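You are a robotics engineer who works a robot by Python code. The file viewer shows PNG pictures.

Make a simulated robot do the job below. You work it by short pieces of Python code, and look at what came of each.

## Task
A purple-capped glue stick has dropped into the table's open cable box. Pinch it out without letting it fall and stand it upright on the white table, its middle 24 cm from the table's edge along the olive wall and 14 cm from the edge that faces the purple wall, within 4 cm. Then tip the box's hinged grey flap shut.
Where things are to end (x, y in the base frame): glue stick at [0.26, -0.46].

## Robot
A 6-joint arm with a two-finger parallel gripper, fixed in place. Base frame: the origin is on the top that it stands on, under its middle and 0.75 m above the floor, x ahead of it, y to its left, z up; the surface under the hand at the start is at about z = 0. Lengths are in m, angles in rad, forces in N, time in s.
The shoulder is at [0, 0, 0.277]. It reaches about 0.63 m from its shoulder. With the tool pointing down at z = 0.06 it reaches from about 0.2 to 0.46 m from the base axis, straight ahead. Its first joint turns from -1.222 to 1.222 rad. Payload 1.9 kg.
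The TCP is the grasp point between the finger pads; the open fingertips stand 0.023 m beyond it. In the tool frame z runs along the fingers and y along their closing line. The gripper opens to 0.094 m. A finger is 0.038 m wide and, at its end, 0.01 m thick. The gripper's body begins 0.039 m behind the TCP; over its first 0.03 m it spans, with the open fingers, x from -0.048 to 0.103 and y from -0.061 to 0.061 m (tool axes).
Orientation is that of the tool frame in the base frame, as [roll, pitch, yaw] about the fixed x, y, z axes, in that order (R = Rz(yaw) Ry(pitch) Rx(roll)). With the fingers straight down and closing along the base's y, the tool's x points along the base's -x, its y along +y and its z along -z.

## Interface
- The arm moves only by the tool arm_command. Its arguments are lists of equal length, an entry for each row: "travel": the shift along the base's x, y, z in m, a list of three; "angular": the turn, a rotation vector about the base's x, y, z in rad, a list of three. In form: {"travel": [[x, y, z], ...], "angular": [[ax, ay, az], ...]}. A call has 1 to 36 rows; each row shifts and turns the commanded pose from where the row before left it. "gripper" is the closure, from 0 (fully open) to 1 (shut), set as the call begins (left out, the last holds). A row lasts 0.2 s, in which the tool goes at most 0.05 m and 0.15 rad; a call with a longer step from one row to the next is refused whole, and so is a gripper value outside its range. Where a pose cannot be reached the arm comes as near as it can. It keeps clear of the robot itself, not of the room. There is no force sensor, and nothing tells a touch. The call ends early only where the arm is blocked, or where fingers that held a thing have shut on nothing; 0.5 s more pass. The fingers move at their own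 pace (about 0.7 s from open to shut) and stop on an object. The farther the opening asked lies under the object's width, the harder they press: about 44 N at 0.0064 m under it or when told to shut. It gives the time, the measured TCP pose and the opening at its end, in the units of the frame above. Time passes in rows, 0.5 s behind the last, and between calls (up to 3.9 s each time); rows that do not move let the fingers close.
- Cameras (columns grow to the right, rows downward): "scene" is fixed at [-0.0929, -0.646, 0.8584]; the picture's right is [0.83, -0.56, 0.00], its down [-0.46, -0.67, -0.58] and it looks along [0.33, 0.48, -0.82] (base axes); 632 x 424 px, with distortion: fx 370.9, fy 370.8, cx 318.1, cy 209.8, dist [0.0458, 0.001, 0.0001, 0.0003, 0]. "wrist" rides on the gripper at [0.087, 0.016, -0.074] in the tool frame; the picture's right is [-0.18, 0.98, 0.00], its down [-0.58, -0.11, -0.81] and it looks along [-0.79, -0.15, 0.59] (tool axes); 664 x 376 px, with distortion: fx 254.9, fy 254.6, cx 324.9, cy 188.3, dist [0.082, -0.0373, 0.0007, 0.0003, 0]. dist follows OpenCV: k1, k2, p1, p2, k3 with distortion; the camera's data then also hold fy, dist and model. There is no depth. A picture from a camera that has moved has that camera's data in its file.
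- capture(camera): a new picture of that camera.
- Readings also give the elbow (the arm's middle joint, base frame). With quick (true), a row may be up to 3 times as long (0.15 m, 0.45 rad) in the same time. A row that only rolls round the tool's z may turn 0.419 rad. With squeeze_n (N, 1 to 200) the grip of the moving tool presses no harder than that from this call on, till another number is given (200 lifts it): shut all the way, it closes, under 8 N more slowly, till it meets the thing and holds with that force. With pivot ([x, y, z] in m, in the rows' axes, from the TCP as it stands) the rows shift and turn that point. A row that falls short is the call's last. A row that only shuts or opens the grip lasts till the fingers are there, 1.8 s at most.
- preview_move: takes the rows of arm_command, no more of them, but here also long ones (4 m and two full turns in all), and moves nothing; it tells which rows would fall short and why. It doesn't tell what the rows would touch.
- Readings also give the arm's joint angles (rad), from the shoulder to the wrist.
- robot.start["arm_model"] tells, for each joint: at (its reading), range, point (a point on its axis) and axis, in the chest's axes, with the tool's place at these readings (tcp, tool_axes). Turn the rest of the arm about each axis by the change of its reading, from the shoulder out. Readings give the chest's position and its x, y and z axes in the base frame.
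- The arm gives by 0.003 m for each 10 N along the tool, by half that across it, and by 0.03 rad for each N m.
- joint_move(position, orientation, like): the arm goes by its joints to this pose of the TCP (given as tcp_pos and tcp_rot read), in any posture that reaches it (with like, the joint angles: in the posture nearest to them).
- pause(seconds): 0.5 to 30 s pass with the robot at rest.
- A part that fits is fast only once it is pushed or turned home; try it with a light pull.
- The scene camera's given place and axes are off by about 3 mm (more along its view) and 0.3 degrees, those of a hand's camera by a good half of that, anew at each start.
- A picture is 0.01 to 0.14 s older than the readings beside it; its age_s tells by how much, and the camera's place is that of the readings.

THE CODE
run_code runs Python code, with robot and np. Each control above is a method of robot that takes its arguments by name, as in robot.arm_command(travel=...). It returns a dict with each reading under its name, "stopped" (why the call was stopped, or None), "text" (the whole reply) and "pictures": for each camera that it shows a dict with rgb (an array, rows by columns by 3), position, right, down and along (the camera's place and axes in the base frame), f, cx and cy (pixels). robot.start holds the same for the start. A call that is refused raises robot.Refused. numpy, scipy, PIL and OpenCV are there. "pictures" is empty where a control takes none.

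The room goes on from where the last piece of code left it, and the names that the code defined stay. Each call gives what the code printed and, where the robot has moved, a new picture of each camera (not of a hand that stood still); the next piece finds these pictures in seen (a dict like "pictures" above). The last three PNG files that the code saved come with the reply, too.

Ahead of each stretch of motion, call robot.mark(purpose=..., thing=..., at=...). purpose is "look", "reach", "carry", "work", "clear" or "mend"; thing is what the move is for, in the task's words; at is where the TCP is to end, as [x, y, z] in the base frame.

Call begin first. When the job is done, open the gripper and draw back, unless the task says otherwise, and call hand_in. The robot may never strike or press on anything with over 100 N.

Request:
begin()

```text
The code runs in /workdir/runs/start0.
time: 0.0
tcp_pos: [0.273, 0.0765, 0.3668]
tcp_rot: [3.141, 0.001, 3.14]
grip_width: 0.0939
joint angles: [-0.271, 0.22, 0.0, 1.424, -0.565, 1.808, -0.295]
elbow: [0.0767, 0.0207, 0.5216]
chest position: [-0.0003, -0.0003, 0.2766]
chest axes: [[1.0, -0.0004, 0.0], [0.0004, 1.0, 0.0], [0.0, 0.0, 1.0]]
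at 0 s; pictures: scene, wrist
```

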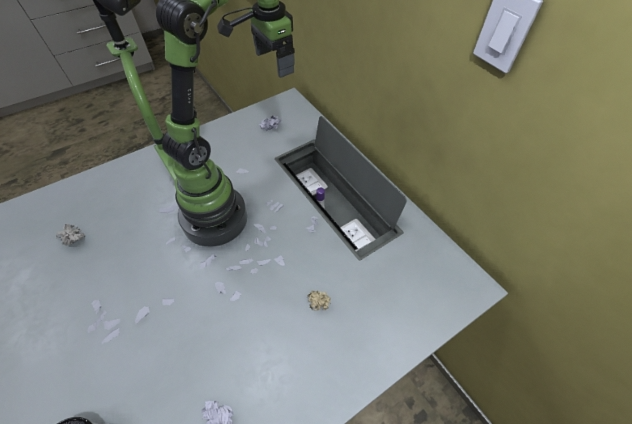

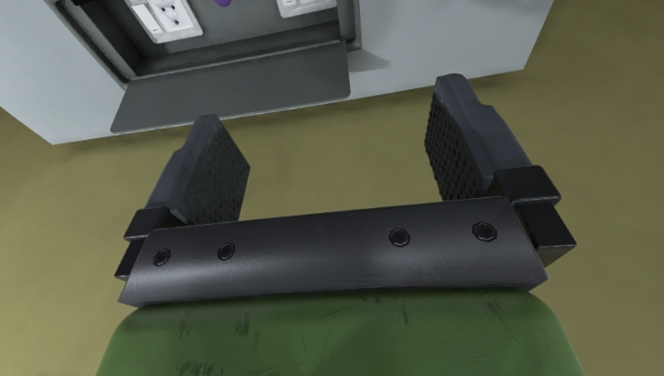

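```python
from PIL import Image
import cv2
s=robot.start
print(s.keys())
print(s['arm_model'])
for k,p in s['pictures'].items():
    print(k,{a:b for a,b in p.items() if a!='rgb'})
sc=s['pictures']['scene']['rgb']; wr=s['pictures']['wrist']['rgb']
def crop(im,x0,y0,x1,y1,k,name):
    c=im[y0:y1,x0:x1]
    c=cv2.resize(c,None,fx=k,fy=k,interpolation=cv2.INTER_CUBIC)
    Image.fromarray(c).save(name)
crop(sc,260,100,420,270,6,'a.png')
crop(wr,40,0,400,150,3,'b.png')
crop(sc,0,0,632,424,2,'c.png')
```

```text
dict_keys(['stopped', 'text', 'time', 'tcp_pos', 'tcp_rot', 'grip_width', 'joint angles', 'elbow', 'chest position', 'chest axes', 'pictures', 'arm_model'])
{'at': [-0.27122, 0.22044, 0.0, 1.42384, -0.56584, 1.80834, -0.29444], 'range': [[-1.18682, 1.18682], [-1.46608, 2.05949], [0.0, 0.0], [0.03491, 2.56563], [-2.86234, 2.86234], [-2.86234, 2.86234], [-3.00197, 3.00197]], 'point': [[0.0, 0.0, -0.107], [0.0, 0.0, 0.0], [0.0163, 0.0045, 0.0754], [0.0772, 0.0214, 0.2461], [0.1411, 0.0392, 0.2656], [0.2734, 0.076, 0.2555], [0.2734, 0.076, 0.1955]], 'axis': [[0.0, 0.0, -1.0], [-0.2678, 0.9635, 0.0], [0.0, 0.0, 0.0], [-0.2678, 0.9635, 0.0], [0.9609, 0.2671, -0.0734], [0.252, 0.8287, -0.4997], [0.0002, 0.0005, -1.0]], 'slides': [False, False, False, False, False, False, False], 'tcp': [0.2734, 0.0761, 0.0885], 'tool_axes': [[-1.0, 0.0007, -0.0002], [0.0007, 1.0, 0.0005], [0.0002, 0.0005, -1.0]]}
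scene {'position': array([-0.0929, -0.646 ,  0.8584]), 'right': array([ 0.8272, -0.5619,  0.    ]), 'down': array([-0.458 , -0.6743, -0.5793]), 'along': array([ 0.3255,  0.4792, -0.8151]), 'f': 370.9, 'cx': 318.1, 'cy': 209.8, 'fy': 370.8, 'dist': array([0.0458, 0.001 , 0.0001, 0.0003, 0.    ]), 'model': 'radial', 'age_s': 0.083}
wrist {'position': array([0.1872, 0.0918, 0.439 ]), 'right': array([0.1851, 0.9827, 0.0016]), 'down': array([ 0.581 , -0.1109,  0.8063]), 'along': array([ 0.7926, -0.1482, -0.5915]), 'f': 254.9, 'cx': 324.9, 'cy': 188.3, 'fy': 254.6, 'dist': array([ 0.082 , -0.0373,  0.0007,  0.0003,  0.    ]), 'model': 'radial', 'age_s': 0.04}
at 0 s; pictures: a.png, b.png, c.png
```

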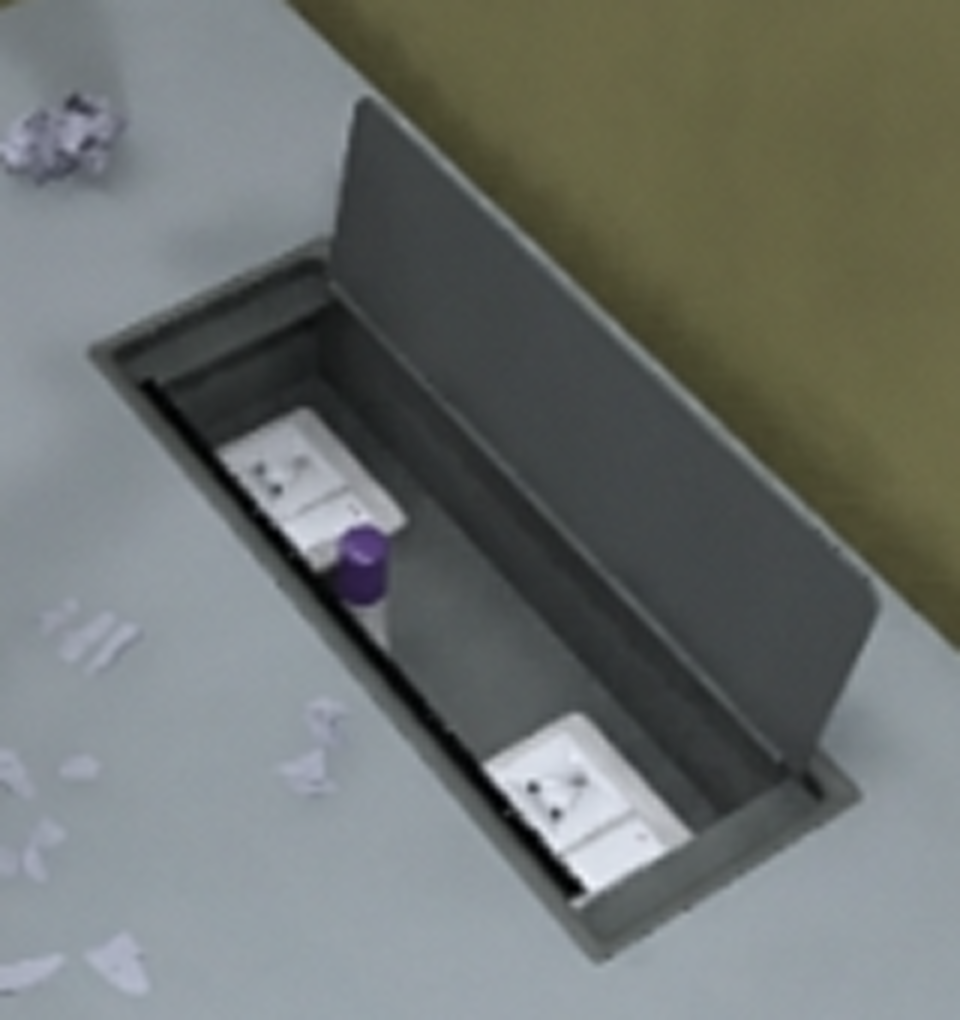

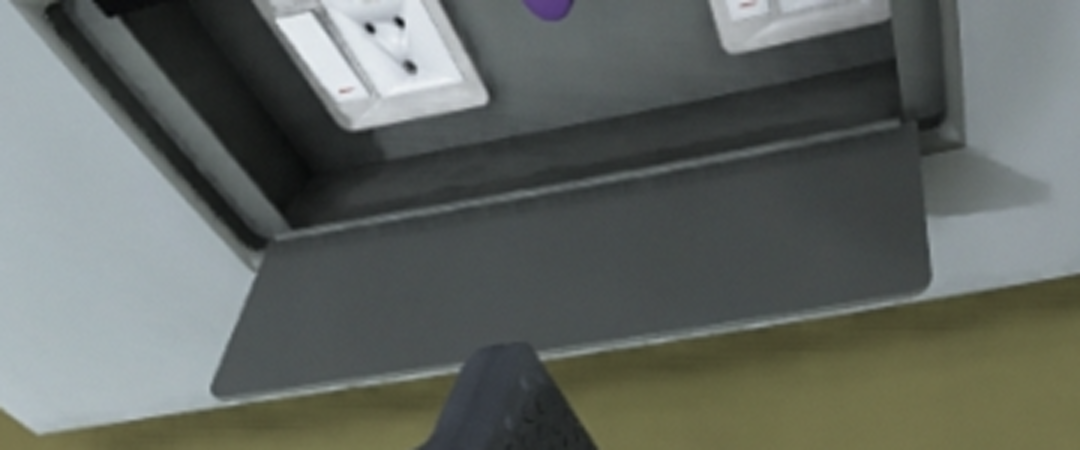

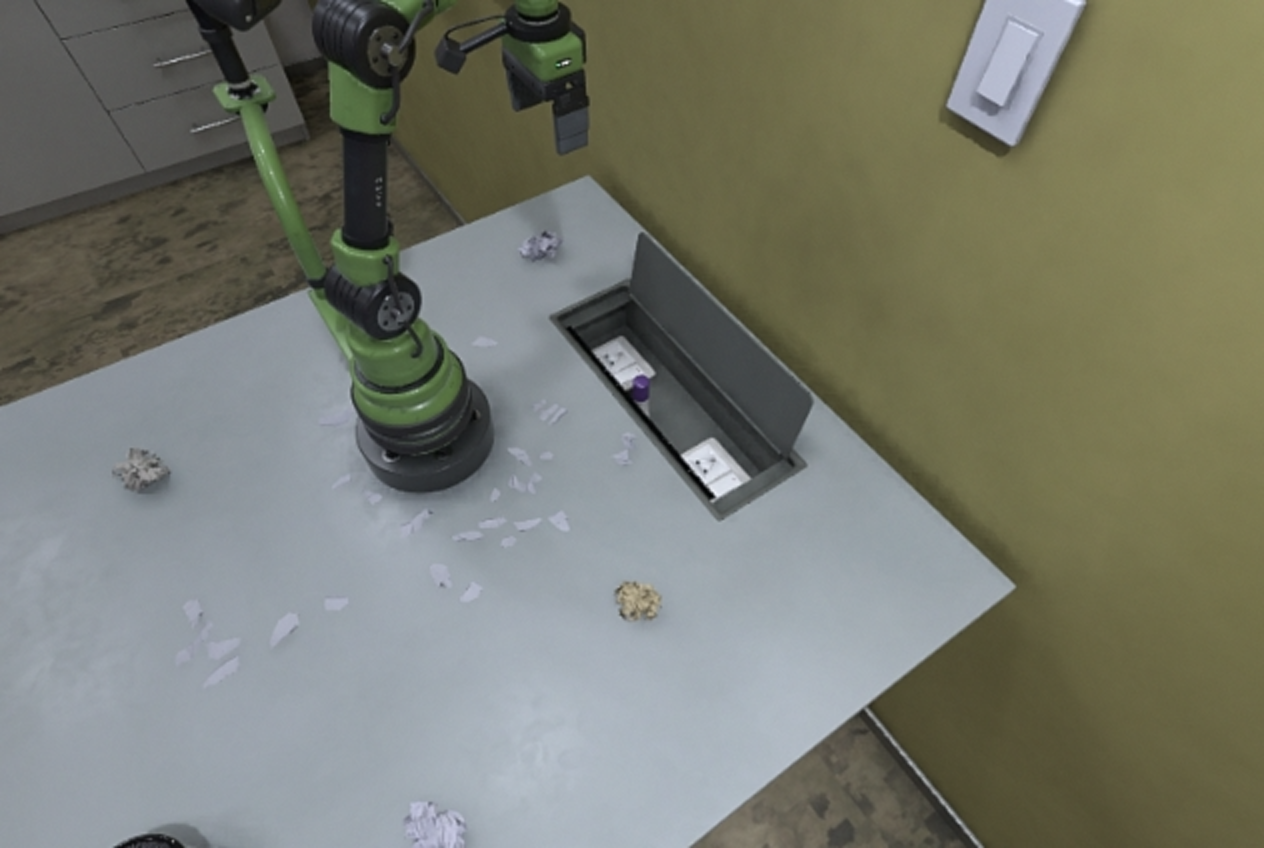

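```python
from scipy.spatial.transform import Rotation as Rot
def ray(p,u,v):
    K=np.array([[p['f'],0,p['cx']],[0,p['fy'],p['cy']],[0,0,1]])
    x,y=cv2.undistortPoints(np.array([[[u,v]]],float),K,np.array(p['dist']))[0,0]
    d=x*np.array(p['right'])+y*np.array(p['down'])+np.array(p['along'])
    return np.array(p['position']),d/np.linalg.norm(d)
def onz(p,u,v,z=0):
    o,d=ray(p,u,v); return o+d*(z-o[2])/d[2]
def proj(p,P):
    P=np.atleast_2d(P)-np.array(p['position'])
    Q=P@np.array([p['right'],p['down'],p['along']]).T
    K=np.array([[p['f'],0,p['cx']],[0,p['fy'],p['cy']],[0,0,1]])
    return cv2.projectPoints(Q,np.zeros(3),np.zeros(3),K,np.array(p['dist']))[0][:,0]
def tri(rays):
    A=np.zeros((3,3));b=np.zeros(3)
    for o,d in rays:
        M=np.eye(3)-np.outer(d,d);A+=M;b+=M@o
    P=np.linalg.solve(A,b)
    return P,[np.linalg.norm(np.cross(P-o,d)) for o,d in rays]
np.set_printoptions(precision=4,suppress=True)
S0=s['pictures']['scene'];W0=s['pictures']['wrist']
A=lambda x,y:(260+(x+.5)/6-.5,100+(y+.5)/6-.5)
B=lambda x,y:(40+(x+.5)/3-.5,(y+.5)/3-.5)
C=lambda x,y:((x+.5)/2-.5,(y+.5)/2-.5)
for n,q in dict(nl=(88,352),nr=(600,965),fr=(862,797),fl=(325,237),inl=(145,380),inr=(578,903)).items(): print(n,onz(S0,*A(*q)))
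for n,q in dict(c1=(589,176),c2=(1015,587),e=(692,846),ball=(638,600),ball2=(540,246),ball3=(435,826)).items(): print(n,onz(S0,*C(*q)))
print('w corner',onz(W0,*B(38,434)),onz(W0,524,68),onz(W0,*B(965,147)))
print('flap tl',tri([ray(S0,*A(362,95)),ray(W0,*B(932,292))]))
print('flap tr',tri([ray(S0,*A(882,597)),ray(W0,*B(210,400))]))
print('flap bl',tri([ray(S0,*A(330,280)),ray(W0,*B(915,122))]))
print('flap br',tri([ray(S0,*A(797,775)),ray(W0,*B(270,240))]))
print('cap',tri([ray(S0,*A(364,545)),ray(W0,*B(548,-3))]))
print('socket R far-left corner',tri([ray(S0,*A(580,712)),ray(W0,*B(489,103))]))
print('socket L far-right corner',tri([ray(S0,*A(408,520)),ray(W0,*B(728,54))]))
print(proj(S0,[0.26,-0.46,0]))
```

```text
nl [0.2476 0.1008 0.    ]
nr [ 0.2484 -0.3344  0.    ]
fr [ 0.3987 -0.3335  0.    ]
fl [0.3979 0.102  0.    ]
inl [0.2621 0.0671 0.    ]
inr [ 0.2591 -0.305   0.    ]
c1 [0.4871 0.3643 0.    ]
c2 [ 0.4891 -0.6031  0.    ]
e [ 0.0026 -0.6035  0.    ]
ball [ 0.1013 -0.3628  0.    ]
ball2 [0.3179 0.2509 0.    ]
ball3 [-0.2014 -0.443   0.    ]
w corner [ 0.493  -0.5944  0.    ] [ 0.4934  0.3852 -0.    ] [0.4041 0.1127 0.    ]
flap tl (array([0.4143, 0.0873, 0.1038]), [np.float64(0.003094441239155011), np.float64(0.0030944412391550177)])
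flap tr (array([ 0.4093, -0.3044,  0.1118]), [np.float64(0.0011645207670268126), np.float64(0.0011645207670267185)])
flap bl (array([ 0.3924,  0.0873, -0.0164]), [np.float64(0.0012124093330442582), np.float64(0.0012124093330443053)])
flap br (array([ 0.3866, -0.3058, -0.0057]), [np.float64(0.001093896750685972), np.float64(0.0010938967506859613)])
cap (array([ 0.3014, -0.0802, -0.0102]), [np.float64(0.0020351202082289676), np.float64(0.0020351202082288617)])
socket R far-left corner (array([ 0.3692, -0.1783, -0.0954]), [np.float64(0.0012758343088794025), np.float64(0.0012758343088793889)])
socket L far-right corner (array([ 0.3707, -0.0214, -0.0991]), [np.float64(0.00123590433360647), np.float64(0.0012359043336064679)])
[[395.384  296.4619]]
at 0 s; pictures: none, as the robot has not moved
```

```python
crop(sc,200,0,320,90,9,'a.png')
crop(wr,200,0,250,20,18,'b.png')
crop(sc,305,178,337,215,25,'c.png')
print('wall base',onz(S0,*C(866,708),-0.75),onz(S0,*C(866,708),-0.68),onz(S0,*C(980,845),-0.68))
def Rtool(az,tilt):
    # fingers lean outward along azimuth az by tilt; camera on the inner side
    R0=np.array([[-1,0,0],[0,1,0],[0,0,-1.]])
    return Rot.from_euler('z',az).as_matrix()@Rot.from_euler('y',-tilt).as_matrix()@R0
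p0=np.array(s['tcp_pos']);R0=Rot.from_euler('xyz',s['tcp_rot']).as_matrix()
az=np.arctan2(-0.46,0.26)
for t in (0,18,21,24):
    R=Rtool(az,np.radians(t))
    P=np.array([0.26,-0.46,0.09])-0.006*np.array([np.cos(az),np.sin(az),0])
    r=robot.preview_move(travel=[list(P-p0)],angular=[list(Rot.from_matrix(R@R0.T).as_rotvec())])
    print(t,R[:,2],r['text'])
```

```text
wall base [ 0.5311 -0.5705 -0.75  ] [ 0.5039 -0.5738 -0.68  ] [ 0.5053 -0.8509 -0.68  ]
0 [ 0.  0. -1.] would fall short: row 1 (row 1: the arm is stretched; short by 0.081 m and 0.14 rad; no clear posture reaches the last pose from here)
18 [ 0.1521 -0.269  -0.9511] would fall short: row 1 (row 1: the arm is stretched; short by 0.013 m and 0.017 rad; no clear posture reaches the last pose from here; it does with the tool turned by [-0.454, -0.262, 0.0] rad about the base axes)
21 [ 0.1763 -0.312  -0.9336] every row is in reach
24 [ 0.2001 -0.3541 -0.9135] every row is in reach
at 0 s; pictures: scene, wrist, a.png, b.png, c.png
```

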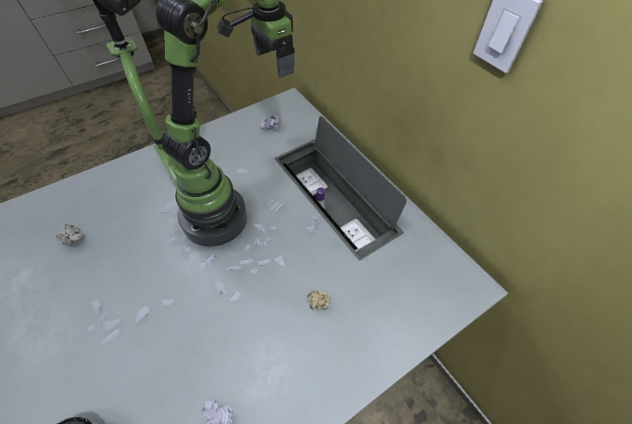

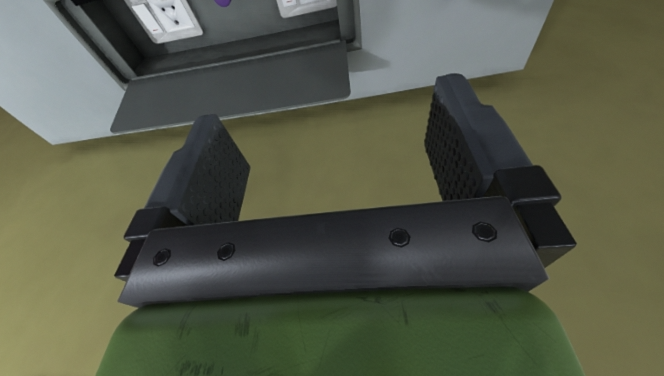

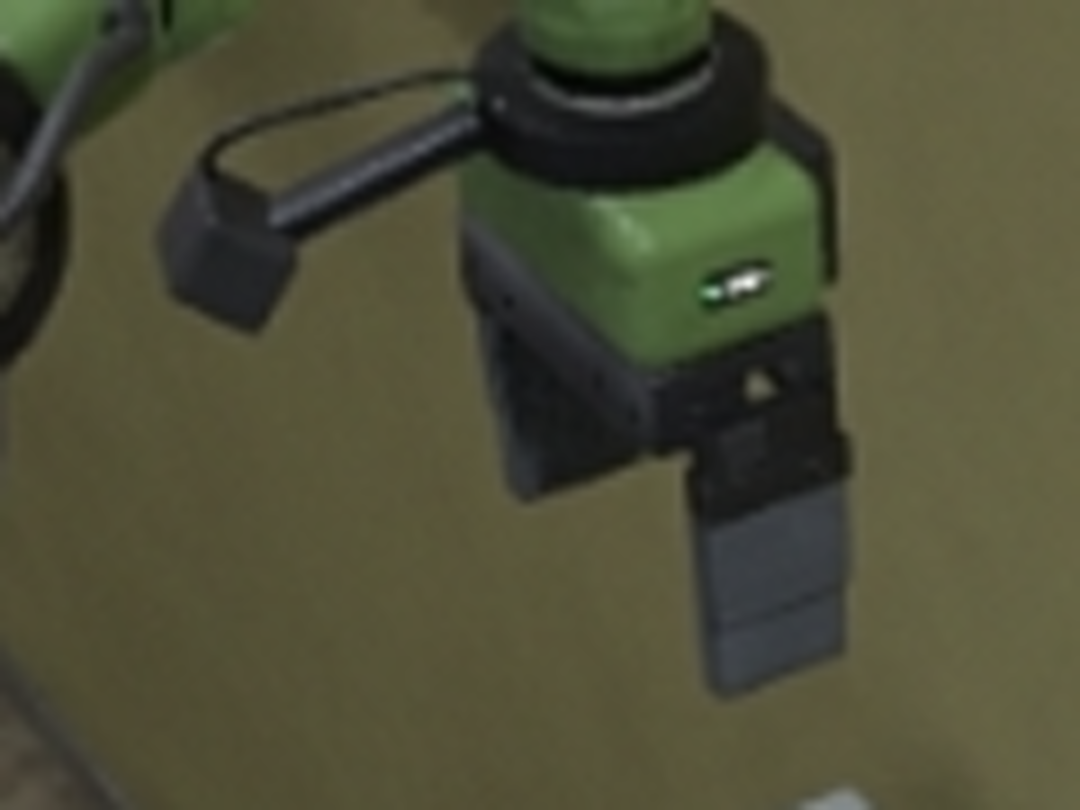

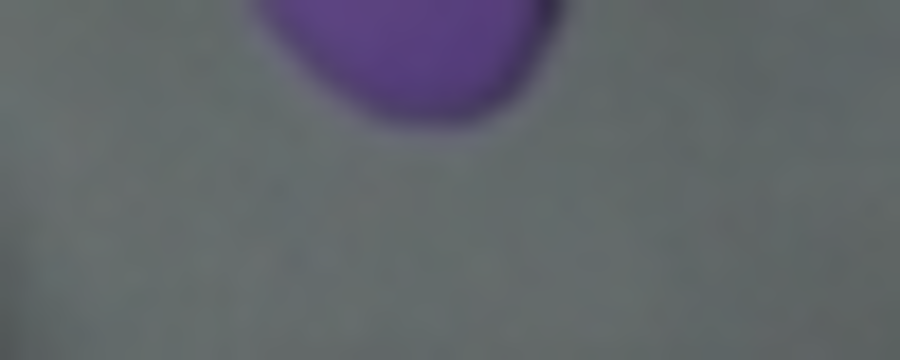

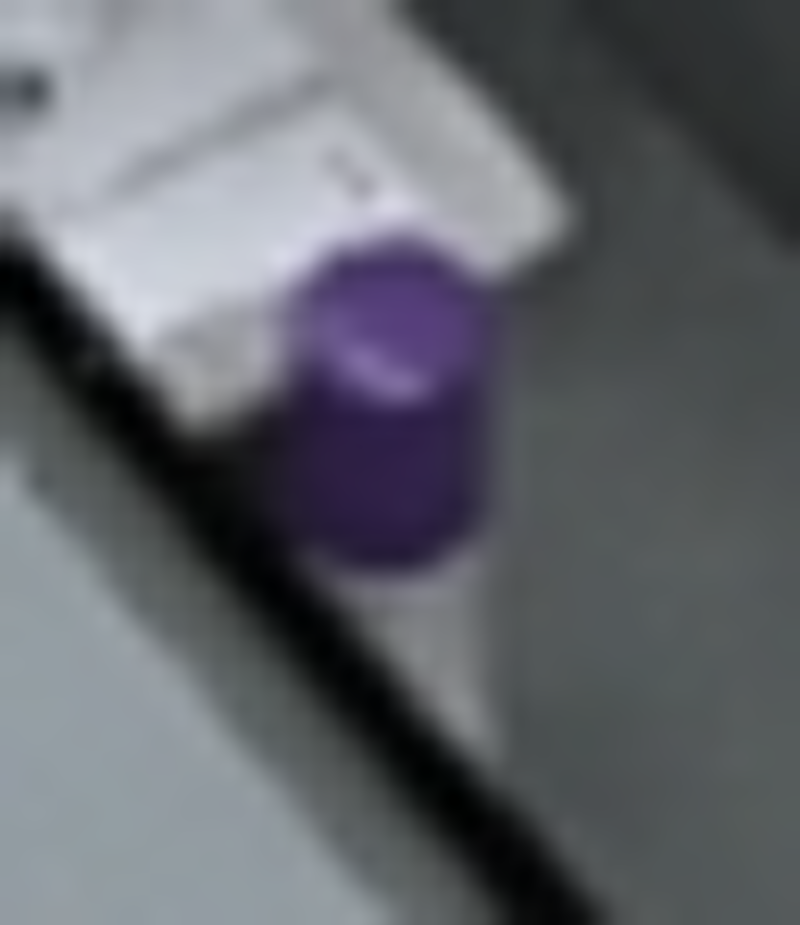

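```python
cur=dict(p=p0.copy(),R=R0.copy())
def upd(r):
    cur['p']=np.array(r['tcp_pos']);cur['R']=Rot.from_euler('xyz',r['tcp_rot']).as_matrix()
def rows_from(poses):
    tr=[];an=[];p=cur['p'];R=cur['R']
    for P,Q in poses:
        tr.append([float(x) for x in P-p]);an.append([float(x) for x in Rot.from_matrix(Q@R.T).as_rotvec()]);p=P;R=Q
    return tr,an
def line(P,R,n,p=None,Ra=None):
    p=cur['p'] if p is None else p; Ra=cur['R'] if Ra is None else Ra
    w=Rot.from_matrix(R@Ra.T).as_rotvec();out=[]
    for i in range(1,n+1):
        t=i/n;u=t*t*(3-2*t)
        out.append((p+(np.array(P)-p)*u,Rot.from_rotvec(w*u).as_matrix()@Ra))
    return out
def go(poses,**k):
    tr,an=rows_from(poses)
    r=robot.arm_command(travel=tr,angular=an,**k);upd(r);print(r['text']);return r
P=np.array([0.29,-0.078,0.085])
robot.mark(purpose='reach',thing='glue stick',at=[0.296,-0.078,-0.008])
r1=go(line(P,Rtool(0,np.radians(7)),11),gripper=0.36)
```

```text
time: 2.7
tcp_pos: [0.2891, -0.0791, 0.0843]
tcp_rot: [3.138, 0.119, 3.139]
grip_width: 0.0601
joint angles: [0.288, 0.805, 0.0, 2.066, 0.188, 0.187, -0.564]
elbow: [0.1923, -0.0585, 0.4382]
joints allow a turn about the tool's z of: [3.491, -2.443]
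chest position: [-0.0003, -0.0003, 0.2766]
chest axes: [[1.0, 0.0, 0.0], [0.0, 1.0, 0.0], [0.0, 0.0, 1.0]]
at 3 s; pictures: scene, wrist
```

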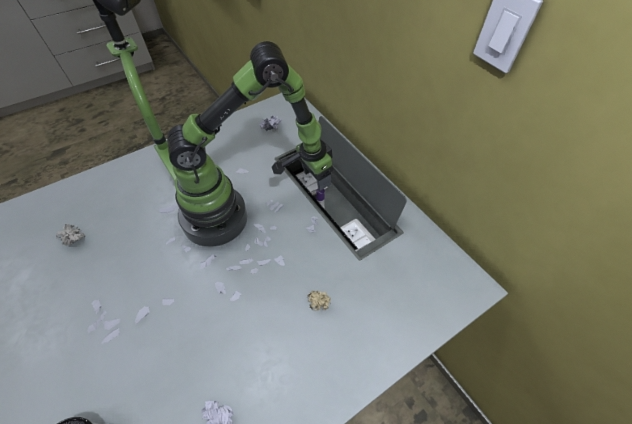

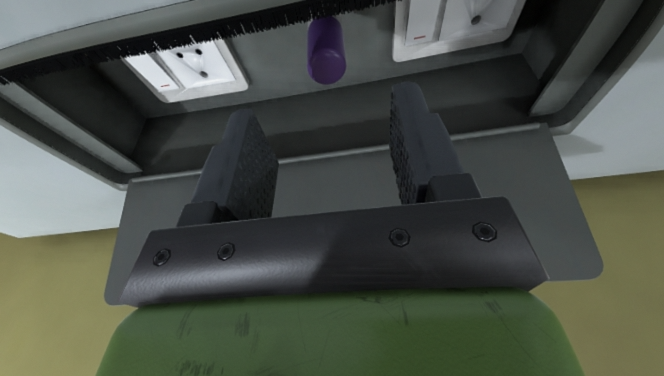

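```python
W1=seen['wrist'];S1=seen['scene']
crop(W1['rgb'],285,0,365,95,10,'a.png')
crop(W1['rgb'],0,0,664,376,2,'b.png')
crop(S1['rgb'],240,100,420,270,6,'c.png')
print({a:b for a,b in W1.items() if a!='rgb'})
am=s['arm_model'];chest=np.array(s['chest position'])
def fk(q):
    R=np.eye(3);t=np.zeros(3)
    for i in range(7):
        a=np.array(am['axis'][i]);
        if not a.any(): continue
        Ri=Rot.from_rotvec(a/np.linalg.norm(a)*(q[i]-am['at'][i])).as_matrix();c=np.array(am['point'][i])
        t=t+R@(c-Ri@c);R=R@Ri
    return R@np.array(am['tcp'])+t+chest,R@np.array(am['tool_axes']).T
print(fk(r1['joint angles']))
from scipy.optimize import least_squares
def ik(P,R,q0):
    def f(q):
        p,Q=fk(q);return np.r_[p-P,0.2*Rot.from_matrix(Q@R.T).as_rotvec(),1e-4*(q-q0)]
    o=least_squares(f,q0);return o.x,np.linalg.norm(o.fun[:6])
for azd in (-15,0,15,25):
    q=np.array(r1['joint angles']);print('az',azd)
    for P,R in line([0.296,-0.078,-0.008],Rtool(np.radians(azd),np.radians(22)),6):
        q,e=ik(P,R,q);print(q,round(e,4))
```

```text
{'position': array([ 0.1951, -0.0628,  0.1473]), 'right': array([0.1848, 0.9824, 0.0258]), 'down': array([ 0.4794, -0.113 ,  0.8704]), 'along': array([ 0.858 , -0.1485, -0.4919]), 'f': 254.9, 'cx': 324.9, 'cy': 188.3, 'fy': 254.6, 'dist': array([ 0.082 , -0.0373,  0.0007,  0.0003,  0.    ]), 'model': 'radial', 'age_s': 0.039}
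(array([ 0.2881, -0.0792,  0.0833]), array([[-0.9929,  0.0005,  0.1188],
       [ 0.0009,  1.    ,  0.0039],
       [-0.1188,  0.004 , -0.9929]]))
az -15
[ 0.2856  0.8253 -0.      2.0733  0.2929  0.1335 -0.6195] 0.0
[ 0.2832  0.8869 -0.      2.0967 -0.9273 -0.0511  0.7414] 0.0
[ 0.2773  0.9761 -0.      2.1138 -0.0909 -0.2312  0.0613] 0.0
[ 0.2684  1.0738 -0.      2.1146  0.0566 -0.4189  0.08  ] 0.0
[ 0.2593  1.1535 -0.      2.1032  0.1331 -0.5556  0.133 ] 0.0
[ 0.255   1.1862 -0.      2.0956  0.1607 -0.6078  0.1574] 0.0
az 0
[ 0.2885  0.8256 -0.      2.0721  0.3274  0.138  -0.6777] 0.0
[ 0.2946  0.8878 -0.      2.0923  1.8547  0.0683 -2.1772] 0.0
[ 0.3028  0.9771 -0.      2.1059  2.6864  0.227  -3.0997] 0.0
[ 0.3114  1.0745 -0.      2.1039  2.7564  0.4054 -3.2739] 0.0
[ 0.3182  1.1536 -0.      2.091   2.7523  0.5366 -3.3496] 0.0
[ 0.3209  1.1861 -0.      2.083   2.7454  0.587  -3.3744] 0.0
az 15
[ 0.2914  0.826  -0.      2.0706  0.357   0.1432 -0.7312] 0.0
[ 0.3056  0.8891 -0.      2.0862  1.6201  0.0885 -2.029 ] 0.0
[ 0.3266  0.9791 -0.      2.092   2.4158  0.2227 -2.9786] 0.0
[ 0.3504  1.0763 -0.      2.0798  2.5014  0.3793 -3.2369] 0.0
[ 0.3704  1.1546 -0.      2.0577  2.4894  0.4907 -3.3585] 0.0
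[ 0.3788  1.1864 -0.      2.0456  2.4769  0.5323 -3.3991] 0.0
az 25
[ 0.2932  0.8263 -0.      2.0694  0.3739  0.147  -0.7643] 0.0
[ 0.3126  0.8902 -0.      2.0811  1.4931  0.1031 -1.9599] 0.0
[ 0.3412  0.9811 -0.      2.0793  2.2193  0.2218 -2.8811] 0.0
[ 0.373   1.0785 -0.      2.0568  2.3045  0.3601 -3.1796] 0.0
[ 0.3992  1.1563 -0.      2.0249  2.2818  0.4546 -3.32  ] 0.0
[ 0.4099  1.1878 -0.      2.0085  2.2633  0.4887 -3.3657] 0.0
at 3 s; pictures: a.png, b.png, c.png
```

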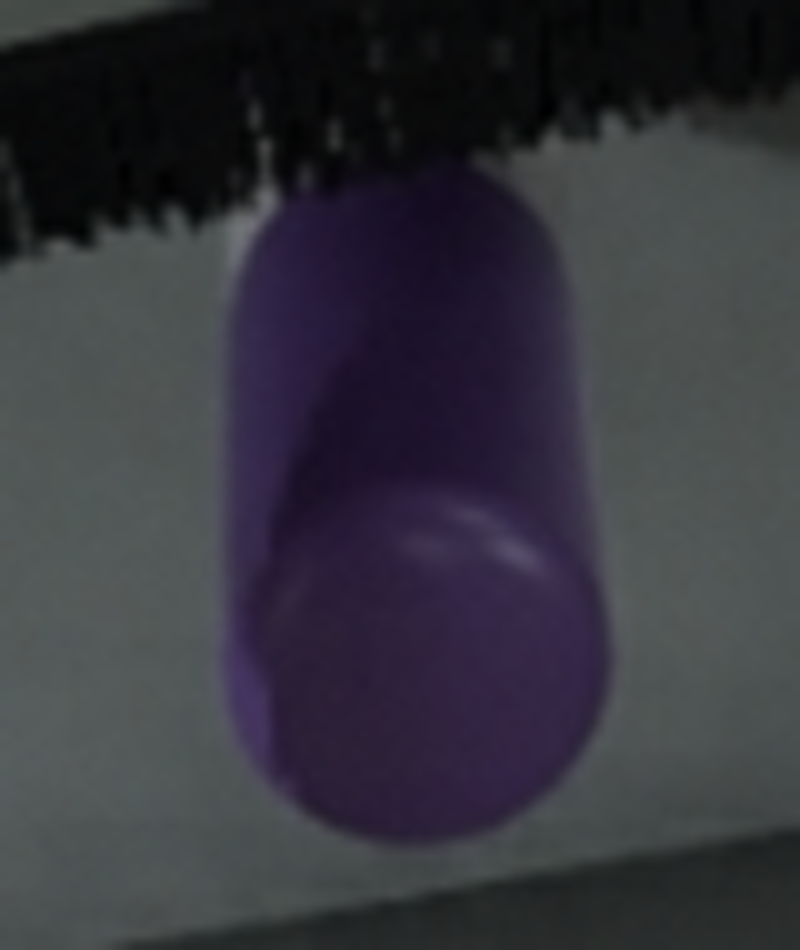

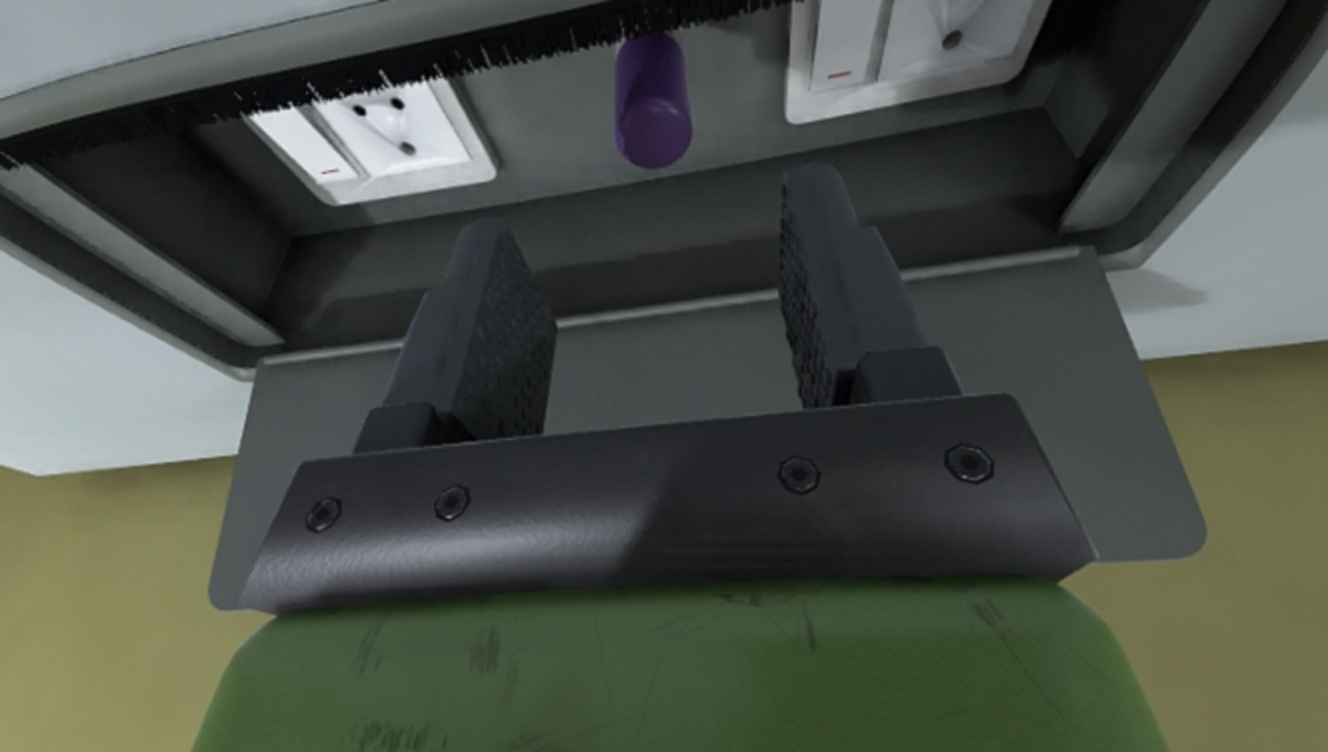

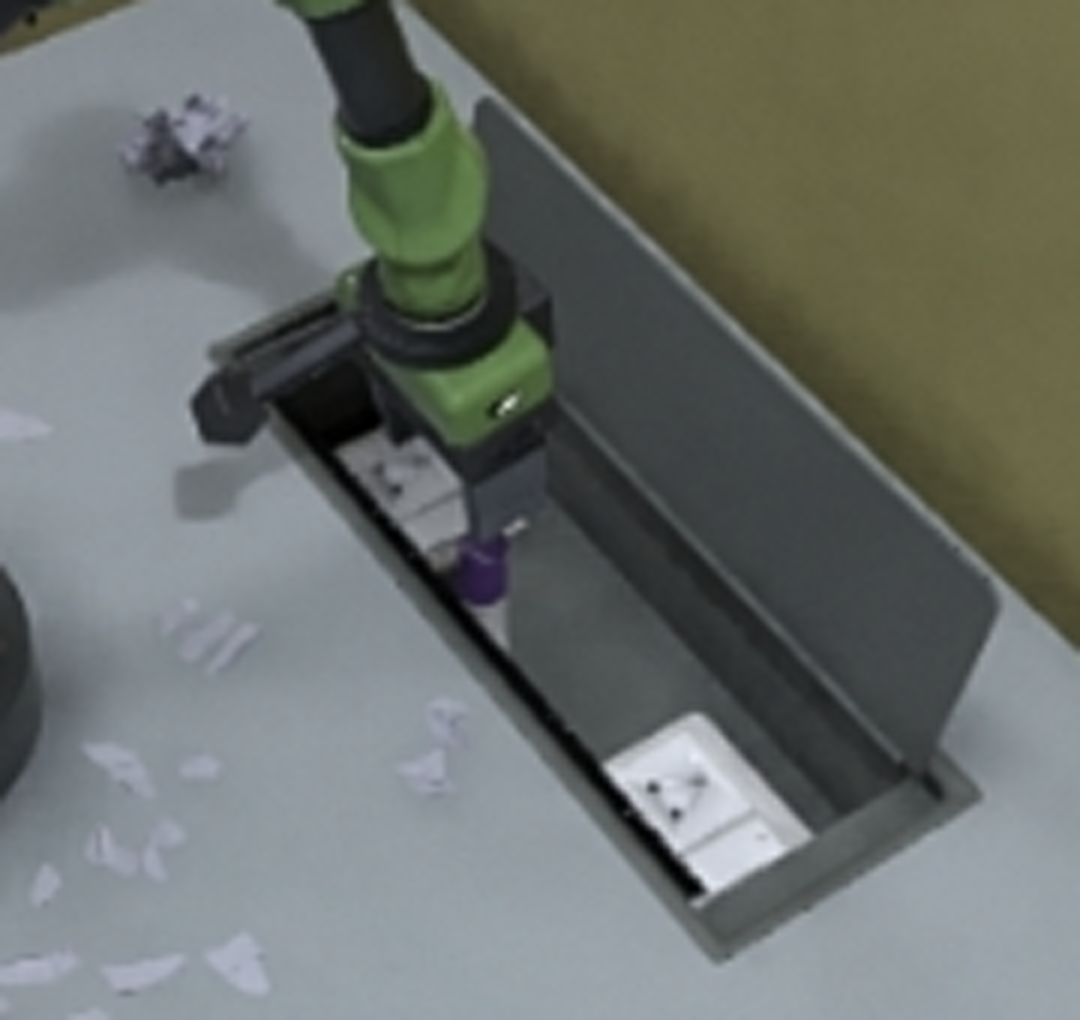

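```python
D=lambda x,y:(285+(x+.5)/10-.5,(y+.5)/10-.5)
E=lambda x,y:(305+(x+.5)/25-.5,178+(y+.5)/25-.5)
obs={
 'cap':[(0,E(390,322)),(2,D(417,662))],
 'capfar':[(1,(200+440.5/18-.5,130.5/18-.5)),(2,D(440,846))],
 'sockR_fl':[(0,A(580,712)),(1,B(489,103)),(2,C(497,177))],
 'sockL_fr':[(0,A(408,520)),(1,B(728,54)),(2,C(788,123))],
 'holeR1':[(0,A(578,779)),(1,B(411,67)),(2,C(407,149))],
 'holeR2':[(0,A(533,789)),(1,B(400,22)),(2,C(397,103))],
 'holeR3':[(0,A(555,814)),(1,B(369,28)),(2,C(360,110))],
 'holeL1':[(0,A(300,463)),(2,C(952,39))],
 'redR':[(0,A(642,837)),(1,B(347,90)),(2,C(330,172))],
 'redL':[(0,E(350,172)),(1,B(749,3)),(2,C(839,75))],
 'frameFL':[(1,B(965,147)),(2,C(1140,267))],
 'tabR':[(0,C(1015,587)),(1,B(38,434)),(2,C(38,475))],
 'flapTL':[(0,A(360,90)),(1,B(934,292)),(2,C(1214,553))],
 'flapTR':[(0,A(884,598)),(1,B(207,402)),(2,C(205,610))],
 'flapBL':[(0,A(330,280)),(1,B(915,122)),(2,C(1092,247))],
 'flapBR':[(0,A(797,775)),(1,B(270,240)),(2,C(259,360))],
 'floorR':[(1,B(312,175)),(2,C(293,238))],
 'floorL':[(0,A(318,378)),(2,C(1045,107))],
}
cams=[S0,W0,W1]
def adj(p,d):
    M=np.array([p['right'],p['down'],p['along']]).T
    q=dict(p);q['position']=np.array(p['position'])+M@d[:3];M2=M@Rot.from_rotvec(d[3:]).as_matrix()
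    q['right'],q['down'],q['along']=M2.T;return q
names=list(obs);X0=[]
for n in names:
    P,e=tri([ray(cams[c],*uv) for c,uv in obs[n]]);X0.append(P);print(n,P,np.array(e))
def res(x):
    cs=[adj(S0,x[:6]),adj(W0,x[6:12]),adj(W1,x[6:12])];X=x[12:].reshape(-1,3);o=[]
    for n,P in zip(names,X):
        w=0.4 if n.startswith('fl') else 1.5
        for c,uv in obs[n]: o+=list((proj(cs[c],P)[0]-uv)*w)
    o+=list(x[:3]/0.003)+list(x[3:6]/0.005)+list(x[6:9]/0.0018)+list(x[9:12]/0.003)
    o+=[X[names.index('tabR')][2]/0.001,(X[names.index('frameFL')][2]-0.001)/0.001]
    return np.array(o)
o=least_squares(res,np.r_[np.zeros(12),np.ravel(X0)],loss='soft_l1',x_scale=0.01)
dS,dW=o.x[:6],o.x[6:12];print(dS,dW,np.sqrt(np.mean(o.fun**2)))
PT=dict(zip(names,o.x[12:].reshape(-1,3)))
for n in names:print(n,PT[n])
Wa=adj(W1,dW);z=PT['cap'][2]
print('cap L/R',onz(Wa,*D(221,662),z),onz(Wa,*D(613,662),z))
for zz in (0,-0.005,-0.01): print('brush tip',onz(Wa,*D(400,170),zz))
```

```text
cap [ 0.3013 -0.0789 -0.0092] [0.0027 0.0027]
capfar [ 0.3092 -0.0781  0.0031] [0.0001 0.0001]
sockR_fl [ 0.3702 -0.1776 -0.0942] [0.0028 0.0005 0.003 ]
sockL_fr [ 0.371  -0.0206 -0.0959] [0.0034 0.0004 0.0036]
holeR1 [ 0.3429 -0.2115 -0.0905] [0.0029 0.0004 0.003 ]
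holeR2 [ 0.3212 -0.203  -0.0922] [0.0029 0.0001 0.003 ]
holeR3 [ 0.3206 -0.2216 -0.0908] [0.0026 0.0004 0.0029]
holeL1 [ 0.3446  0.0472 -0.0949] [0.0042 0.0042]
redR [ 0.347  -0.2571 -0.0885] [0.0026 0.0005 0.0028]
redL [ 0.3482  0.0001 -0.0917] [0.0033 0.0009 0.004 ]
frameFL [0.4037 0.1125 0.0012] [0.0002 0.0002]
tabR [ 0.4959 -0.6018 -0.0044] [0.0033 0.0005 0.0031]
flapTL [0.4093 0.0865 0.1133] [0.0049 0.0027 0.0029]
flapTR [ 0.4094 -0.3048  0.1144] [0.0027 0.0004 0.0023]
flapBL [ 0.3886  0.0859 -0.0057] [0.0061 0.0014 0.0051]
flapBR [ 0.3873 -0.305  -0.0036] [0.0029 0.0005 0.0032]
floorR [ 0.391  -0.3184 -0.0924] [0.001 0.001]
floorL [ 0.386  0.096 -0.091] [0.0062 0.0062]
[-0.0001 -0.0015  0.0005  0.0059 -0.0005 -0.0021] [-0.0005 -0.0002 -0.0001 -0.0029  0.001  -0.0001] 0.2767753343648264
cap [ 0.2988 -0.0779 -0.0007]
capfar [ 0.3105 -0.0786  0.0018]
sockR_fl [ 0.369  -0.1743 -0.0867]
sockL_fr [ 0.3695 -0.0199 -0.0879]
holeR1 [ 0.3421 -0.2078 -0.0826]
holeR2 [ 0.3206 -0.1991 -0.0839]
holeR3 [ 0.3202 -0.2173 -0.083 ]
holeL1 [ 0.34    0.0432 -0.0801]
redR [ 0.3464 -0.253  -0.0814]
redL [ 0.3468  0.0001 -0.0827]
frameFL [0.4046 0.1127 0.0012]
tabR [ 0.4957 -0.5964 -0.0001]
flapTL [0.4101 0.0885 0.1163]
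flapTR [ 0.4091 -0.302   0.117 ]
flapBL [0.3875 0.0869 0.0003]
flapBR [ 0.3867 -0.3008  0.0012]
floorR [ 0.3926 -0.3192 -0.0928]
floorL [ 0.3904  0.1028 -0.0905]
cap L/R [ 0.2963 -0.0901 -0.0007] [ 0.3013 -0.0657 -0.0007]
brush tip [ 0.2705 -0.0737 -0.    ]
brush tip [ 0.273  -0.0741 -0.005 ]
brush tip [ 0.2756 -0.0744 -0.01  ]
at 3 s; pictures: none, as the robot has not moved
```

```python
TILT=np.radians(22)
Rg=Rtool(0,TILT)
Ppre=np.array([0.298,-0.078,0.038])
q0=np.array(r1['joint angles'])
q1,e=ik(Ppre,Rg,np.array([0.32,1.0,0,2.2,-0.4,-0.45,-0.2]));print(q1,e)
off0=cur['p']-fk(q0)[0]
poses=[];n=7
for i in range(1,n+1):
    t=i/n;u=t*t*(3-2*t);q=q0+(q1-q0)*u;p,R=fk(q);R=Rot.from_matrix(R).as_matrix();poses.append((p+off0*(1-u),R));print(q,poses[-1][0],R[:,2])
poses[-1]=(Ppre,Rg)
tr,an=rows_from(poses);pv=robot.preview_move(travel=tr,angular=an)['text'];print(pv)
if 'every row' in pv:
    robot.mark(purpose='reach',thing='glue stick',at=[0.298,-0.078,-0.006])
    r2=go(poses,gripper=0.47)
```

```text
[ 0.3183  0.9976 -0.      2.1726 -0.177  -0.4759  0.0984] 3.2124182149276205e-08
[ 0.2897  0.8157 -0.      2.0719  0.1678  0.1503 -0.5273] [ 0.2892 -0.0816  0.081 ] [ 0.1286 -0.0107 -0.9916]
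[ 0.294   0.8432 -0.      2.0871  0.1156  0.0556 -0.4327] [ 0.2898 -0.0867  0.073 ] [ 0.1577 -0.0412 -0.9866]
[ 0.2999  0.8808 -0.      2.1079  0.0443 -0.0739 -0.3033] [ 0.2916 -0.0906  0.063 ] [ 0.2051 -0.0651 -0.9766]
[ 0.3064  0.9218 -0.      2.1306 -0.0334 -0.215  -0.1623] [ 0.2941 -0.0905  0.0532] [ 0.2634 -0.0664 -0.9624]
[ 0.3123  0.9594 -0.      2.1514 -0.1047 -0.3445 -0.033 ] [ 0.2963 -0.0862  0.0451] [ 0.3193 -0.0444 -0.9466]
[ 0.3166  0.9869 -0.      2.1667 -0.1568 -0.4392  0.0617] [ 0.2976 -0.0807  0.0399] [ 0.3595 -0.0146 -0.933 ]
[ 0.3183  0.9976 -0.      2.1726 -0.177  -0.4759  0.0984] [ 0.298 -0.078  0.038] [ 0.3746  0.     -0.9272]
every row is in reach
time: 4.6
tcp_pos: [0.2994, -0.0779, 0.0372]
tcp_rot: [-3.141, 0.383, -3.138]
grip_width: 0.0502
joint angles: [0.312, 1.002, 0.0, 2.164, -0.175, -0.471, 0.096]
elbow: [0.2172, -0.0702, 0.394]
joints allow a turn about the tool's z of: [2.793, -2.967]
chest position: [-0.0003, -0.0003, 0.2766]
chest axes: [[1.0, 0.0, 0.0], [0.0, 1.0, 0.0], [0.0, 0.0, 1.0]]
at 5 s; pictures: scene, wrist
```

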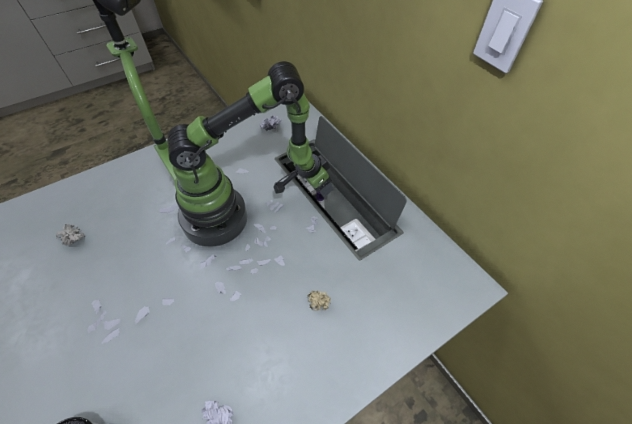

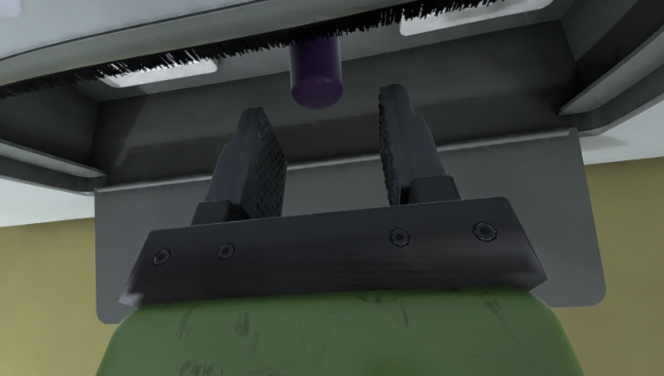

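```python
W2=seen['wrist'];S2=seen['scene']
def overlay(p,pts,box,k,name,gain=1.5):
    x0,y0,x1,y1=box
    c=cv2.resize(p['rgb'][y0:y1,x0:x1],None,fx=k,fy=k,interpolation=cv2.INTER_CUBIC)
    c=np.clip(255*(c/255.)**(1/gain),0,255).astype(np.uint8)
    if len(pts):
      for u,v in proj(p,np.array(pts)):
        cv2.circle(c,(int((u-x0+.5)*k),int((v-y0+.5)*k)),2,(255,255,0),-1)
    Image.fromarray(c).save(name)
def ring(c,r=0.0125,n=24): return [np.array(c)+r*np.array([np.cos(a),np.sin(a),0]) for a in np.linspace(0,2*np.pi,n,endpoint=False)]
overlay(adj(W2,dW),ring(PT['cap']),(265,20,365,120),9,'a.png')
T=lambda v:cur['p']+cur['R']@np.array(v)
overlay(adj(S2,dS),[T([0.087,0.016,-0.074]),T([0.103,0.016,-0.069]),T([0.019,-0.035,0.023]),T([-0.019,-0.035,0.023])],(260,140,350,215),11,'b.png')
print(T([0.087,0.016,-0.074]),T([0.103,0.016,-0.06]))
```

```text
[ 0.191  -0.0622  0.0733] [ 0.1814 -0.0623  0.0544]
at 5 s; pictures: a.png, b.png
```

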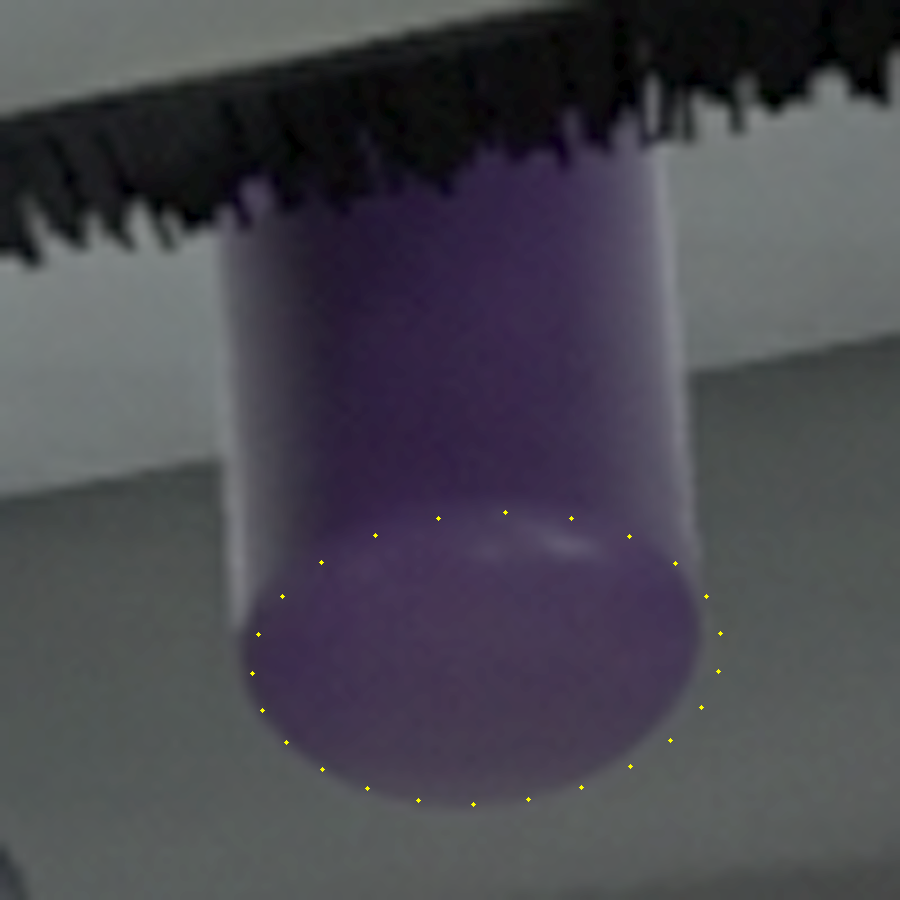

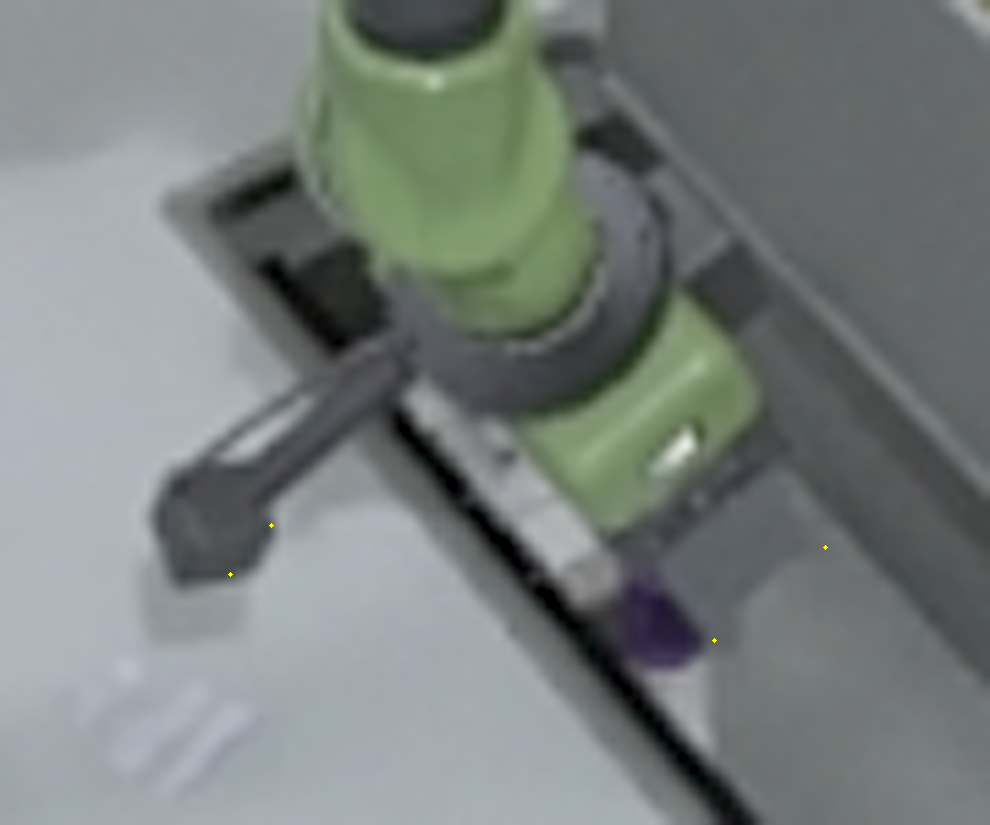

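```python
robot.mark(purpose='reach',thing='glue stick',at=[0.2988,-0.0786,-0.005])
r3=go(line([0.2988,-0.0786,-0.005],cur['R'],4))
if r3['stopped'] is None:
    r4=robot.arm_command(travel=[[0,0,0]],angular=[[0,0,0]],gripper=1.0,squeeze_n=22);upd(r4);print(r4['text'])
```

```text
time: 5.7
tcp_pos: [0.2994, -0.0783, -0.0039]
tcp_rot: [-3.141, 0.383, -3.137]
grip_width: 0.0502
joint angles: [0.319, 1.175, 0.0, 2.075, -0.112, -0.564, 0.068]
elbow: [0.2349, -0.0781, 0.3528]
joints allow a turn about the tool's z of: [2.967, -2.967]
chest position: [-0.0003, -0.0003, 0.2766]
chest axes: [[1.0, 0.0, 0.0], [0.0, 1.0, 0.0], [0.0, 0.0, 1.0]]
time: 7.5
tcp_pos: [0.2994, -0.0784, -0.0039]
tcp_rot: [-3.141, 0.383, -3.138]
grip_width: 0.0236
joint angles: [0.321, 1.175, 0.0, 2.075, -0.11, -0.564, 0.066]
elbow: [0.2349, -0.0781, 0.3528]
joints allow a turn about the tool's z of: [2.967, -2.967]
chest position: [-0.0003, -0.0003, 0.2766]
chest axes: [[1.0, 0.0, 0.0], [0.0, 1.0, 0.0], [0.0, 0.0, 1.0]]
at 8 s; pictures: scene, wrist
```

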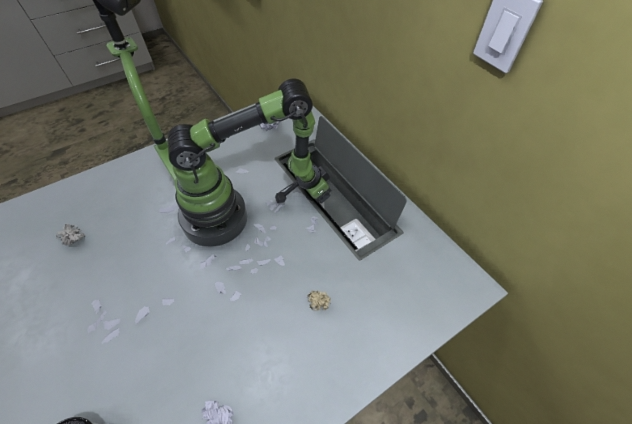

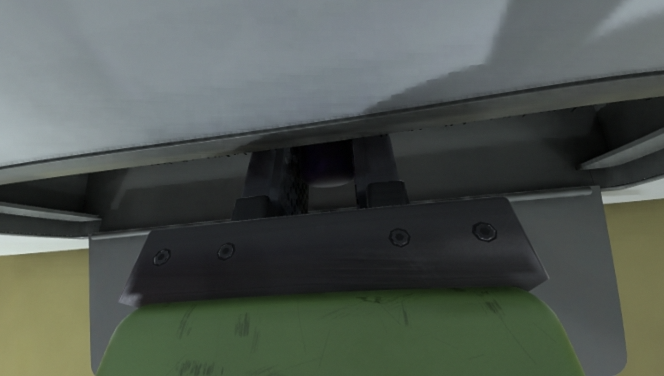

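```python
G=np.array([0.256,-0.456]);pg=cur['p'].copy();Rgr=cur['R'].copy()
sm=lambda t:(lambda t:t*t*(3-2*t))(np.clip(t,0,1))
poses=[];N=20
for i in range(1,N+1):
    z=pg[2]+(0.135-pg[2])*sm(i/8)-0.023*sm((i-14)/6)
    xy=pg[:2]+(G-pg[:2])*sm((i-5.5)/(N-5.5))
    a=np.arctan2(xy[1],xy[0])*sm((i-2)/4)
    poses.append((np.r_[xy,z],Rtool(a,0.383)))
q=np.array(r4['joint angles'])
for P,R in poses:
    q,e=ik(P,R,q);print(P,q,round(e,4))
tr,an=rows_from(poses);print(np.linalg.norm(tr,axis=1).max(),np.linalg.norm(an,axis=1).max())
pv=robot.preview_move(travel=tr,angular=an)['text'];print(pv)
```

```text
[ 0.2994 -0.0784  0.0021] [ 0.3179  1.1452 -0.      2.091  -0.119  -0.5489  0.0751] 0.0
[ 0.2994 -0.0784  0.0178] [ 0.3179  1.0811 -0.      2.1262 -0.143  -0.5163  0.0837] 0.0
[ 0.2994 -0.0784  0.04  ] [ 0.3083  0.9892  0.      2.1717 -0.1385 -0.4648  0.1048] 0.0
[ 0.2994 -0.0784  0.0655] [ 0.2867  0.8821 -0.      2.2139 -0.0803 -0.391   0.1204] 0.0
[ 0.2994 -0.0784  0.0911] [ 0.2647  0.7748 -0.      2.2401  0.0029 -0.2965  0.0987] 0.0
[ 0.2992 -0.0797  0.1133] [ 0.2588  0.6829 -0.      2.2486  0.0534 -0.1998  0.0482] 0.0
[ 0.2981 -0.0897  0.129 ] [ 0.2907  0.622  -0.      2.2403  0.0355 -0.1198  0.0259] 0.0
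[ 0.296  -0.1082  0.135 ] [ 0.3489  0.6053 -0.      2.219   0.0278 -0.0758  0.0116] 0.0
[ 0.293  -0.1338  0.135 ] [ 0.4267  0.6181 -0.      2.182   0.026  -0.0478 -0.0006] 0.0
[ 0.2895 -0.1649  0.135 ] [ 0.5164  0.6391 -0.      2.1228  0.1664 -0.0038 -0.1631] 0.0
[ 0.2854 -0.2002  0.135 ] [ 0.6101  0.6704 -0.      2.0377 -0.0255  0.0584 -0.0024] 0.0
[ 0.2811 -0.238   0.135 ] [ 0.7012  0.7133 -0.      1.9251 -0.0391  0.1388 -0.0291] 0.0
[ 0.2766 -0.277   0.135 ] [ 0.7847  0.7685 -0.      1.7858 -0.0617  0.2361 -0.0557] 0.0
[ 0.2721 -0.3155  0.135 ] [ 0.8579  0.8356 -0.      1.6216 -0.0894  0.3486 -0.0853] 0.0
[ 0.2679 -0.3523  0.1333] [ 0.9194  0.9181 -0.      1.4357 -0.1199  0.4686 -0.1168] 0.0
[ 0.2641 -0.3856  0.129 ] [ 0.9693  1.0159 -0.      1.2311 -0.1524  0.5931 -0.15  ] 0.0
[ 0.2608 -0.4142  0.1235] [ 1.0078  1.1239 -0.      1.0105 -0.1881  0.7249 -0.186 ] 0.0
[ 0.2582 -0.4364  0.118 ] [ 1.0355  1.2371 -0.      0.7783 -0.2275  0.8654 -0.2258] 0.0
[ 0.2566 -0.4509  0.1137] [ 1.0524  1.3471 -0.      0.5478 -0.2699  1.009  -0.2683] 0.0
[ 0.256 -0.456  0.112] [ 1.0583  1.4124 -0.      0.4072 -0.2978  1.0995 -0.2963] 0.0
0.03921014470170098 0.09371562512657569
every row is in reach
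at 8 s; pictures: scene, wrist
```

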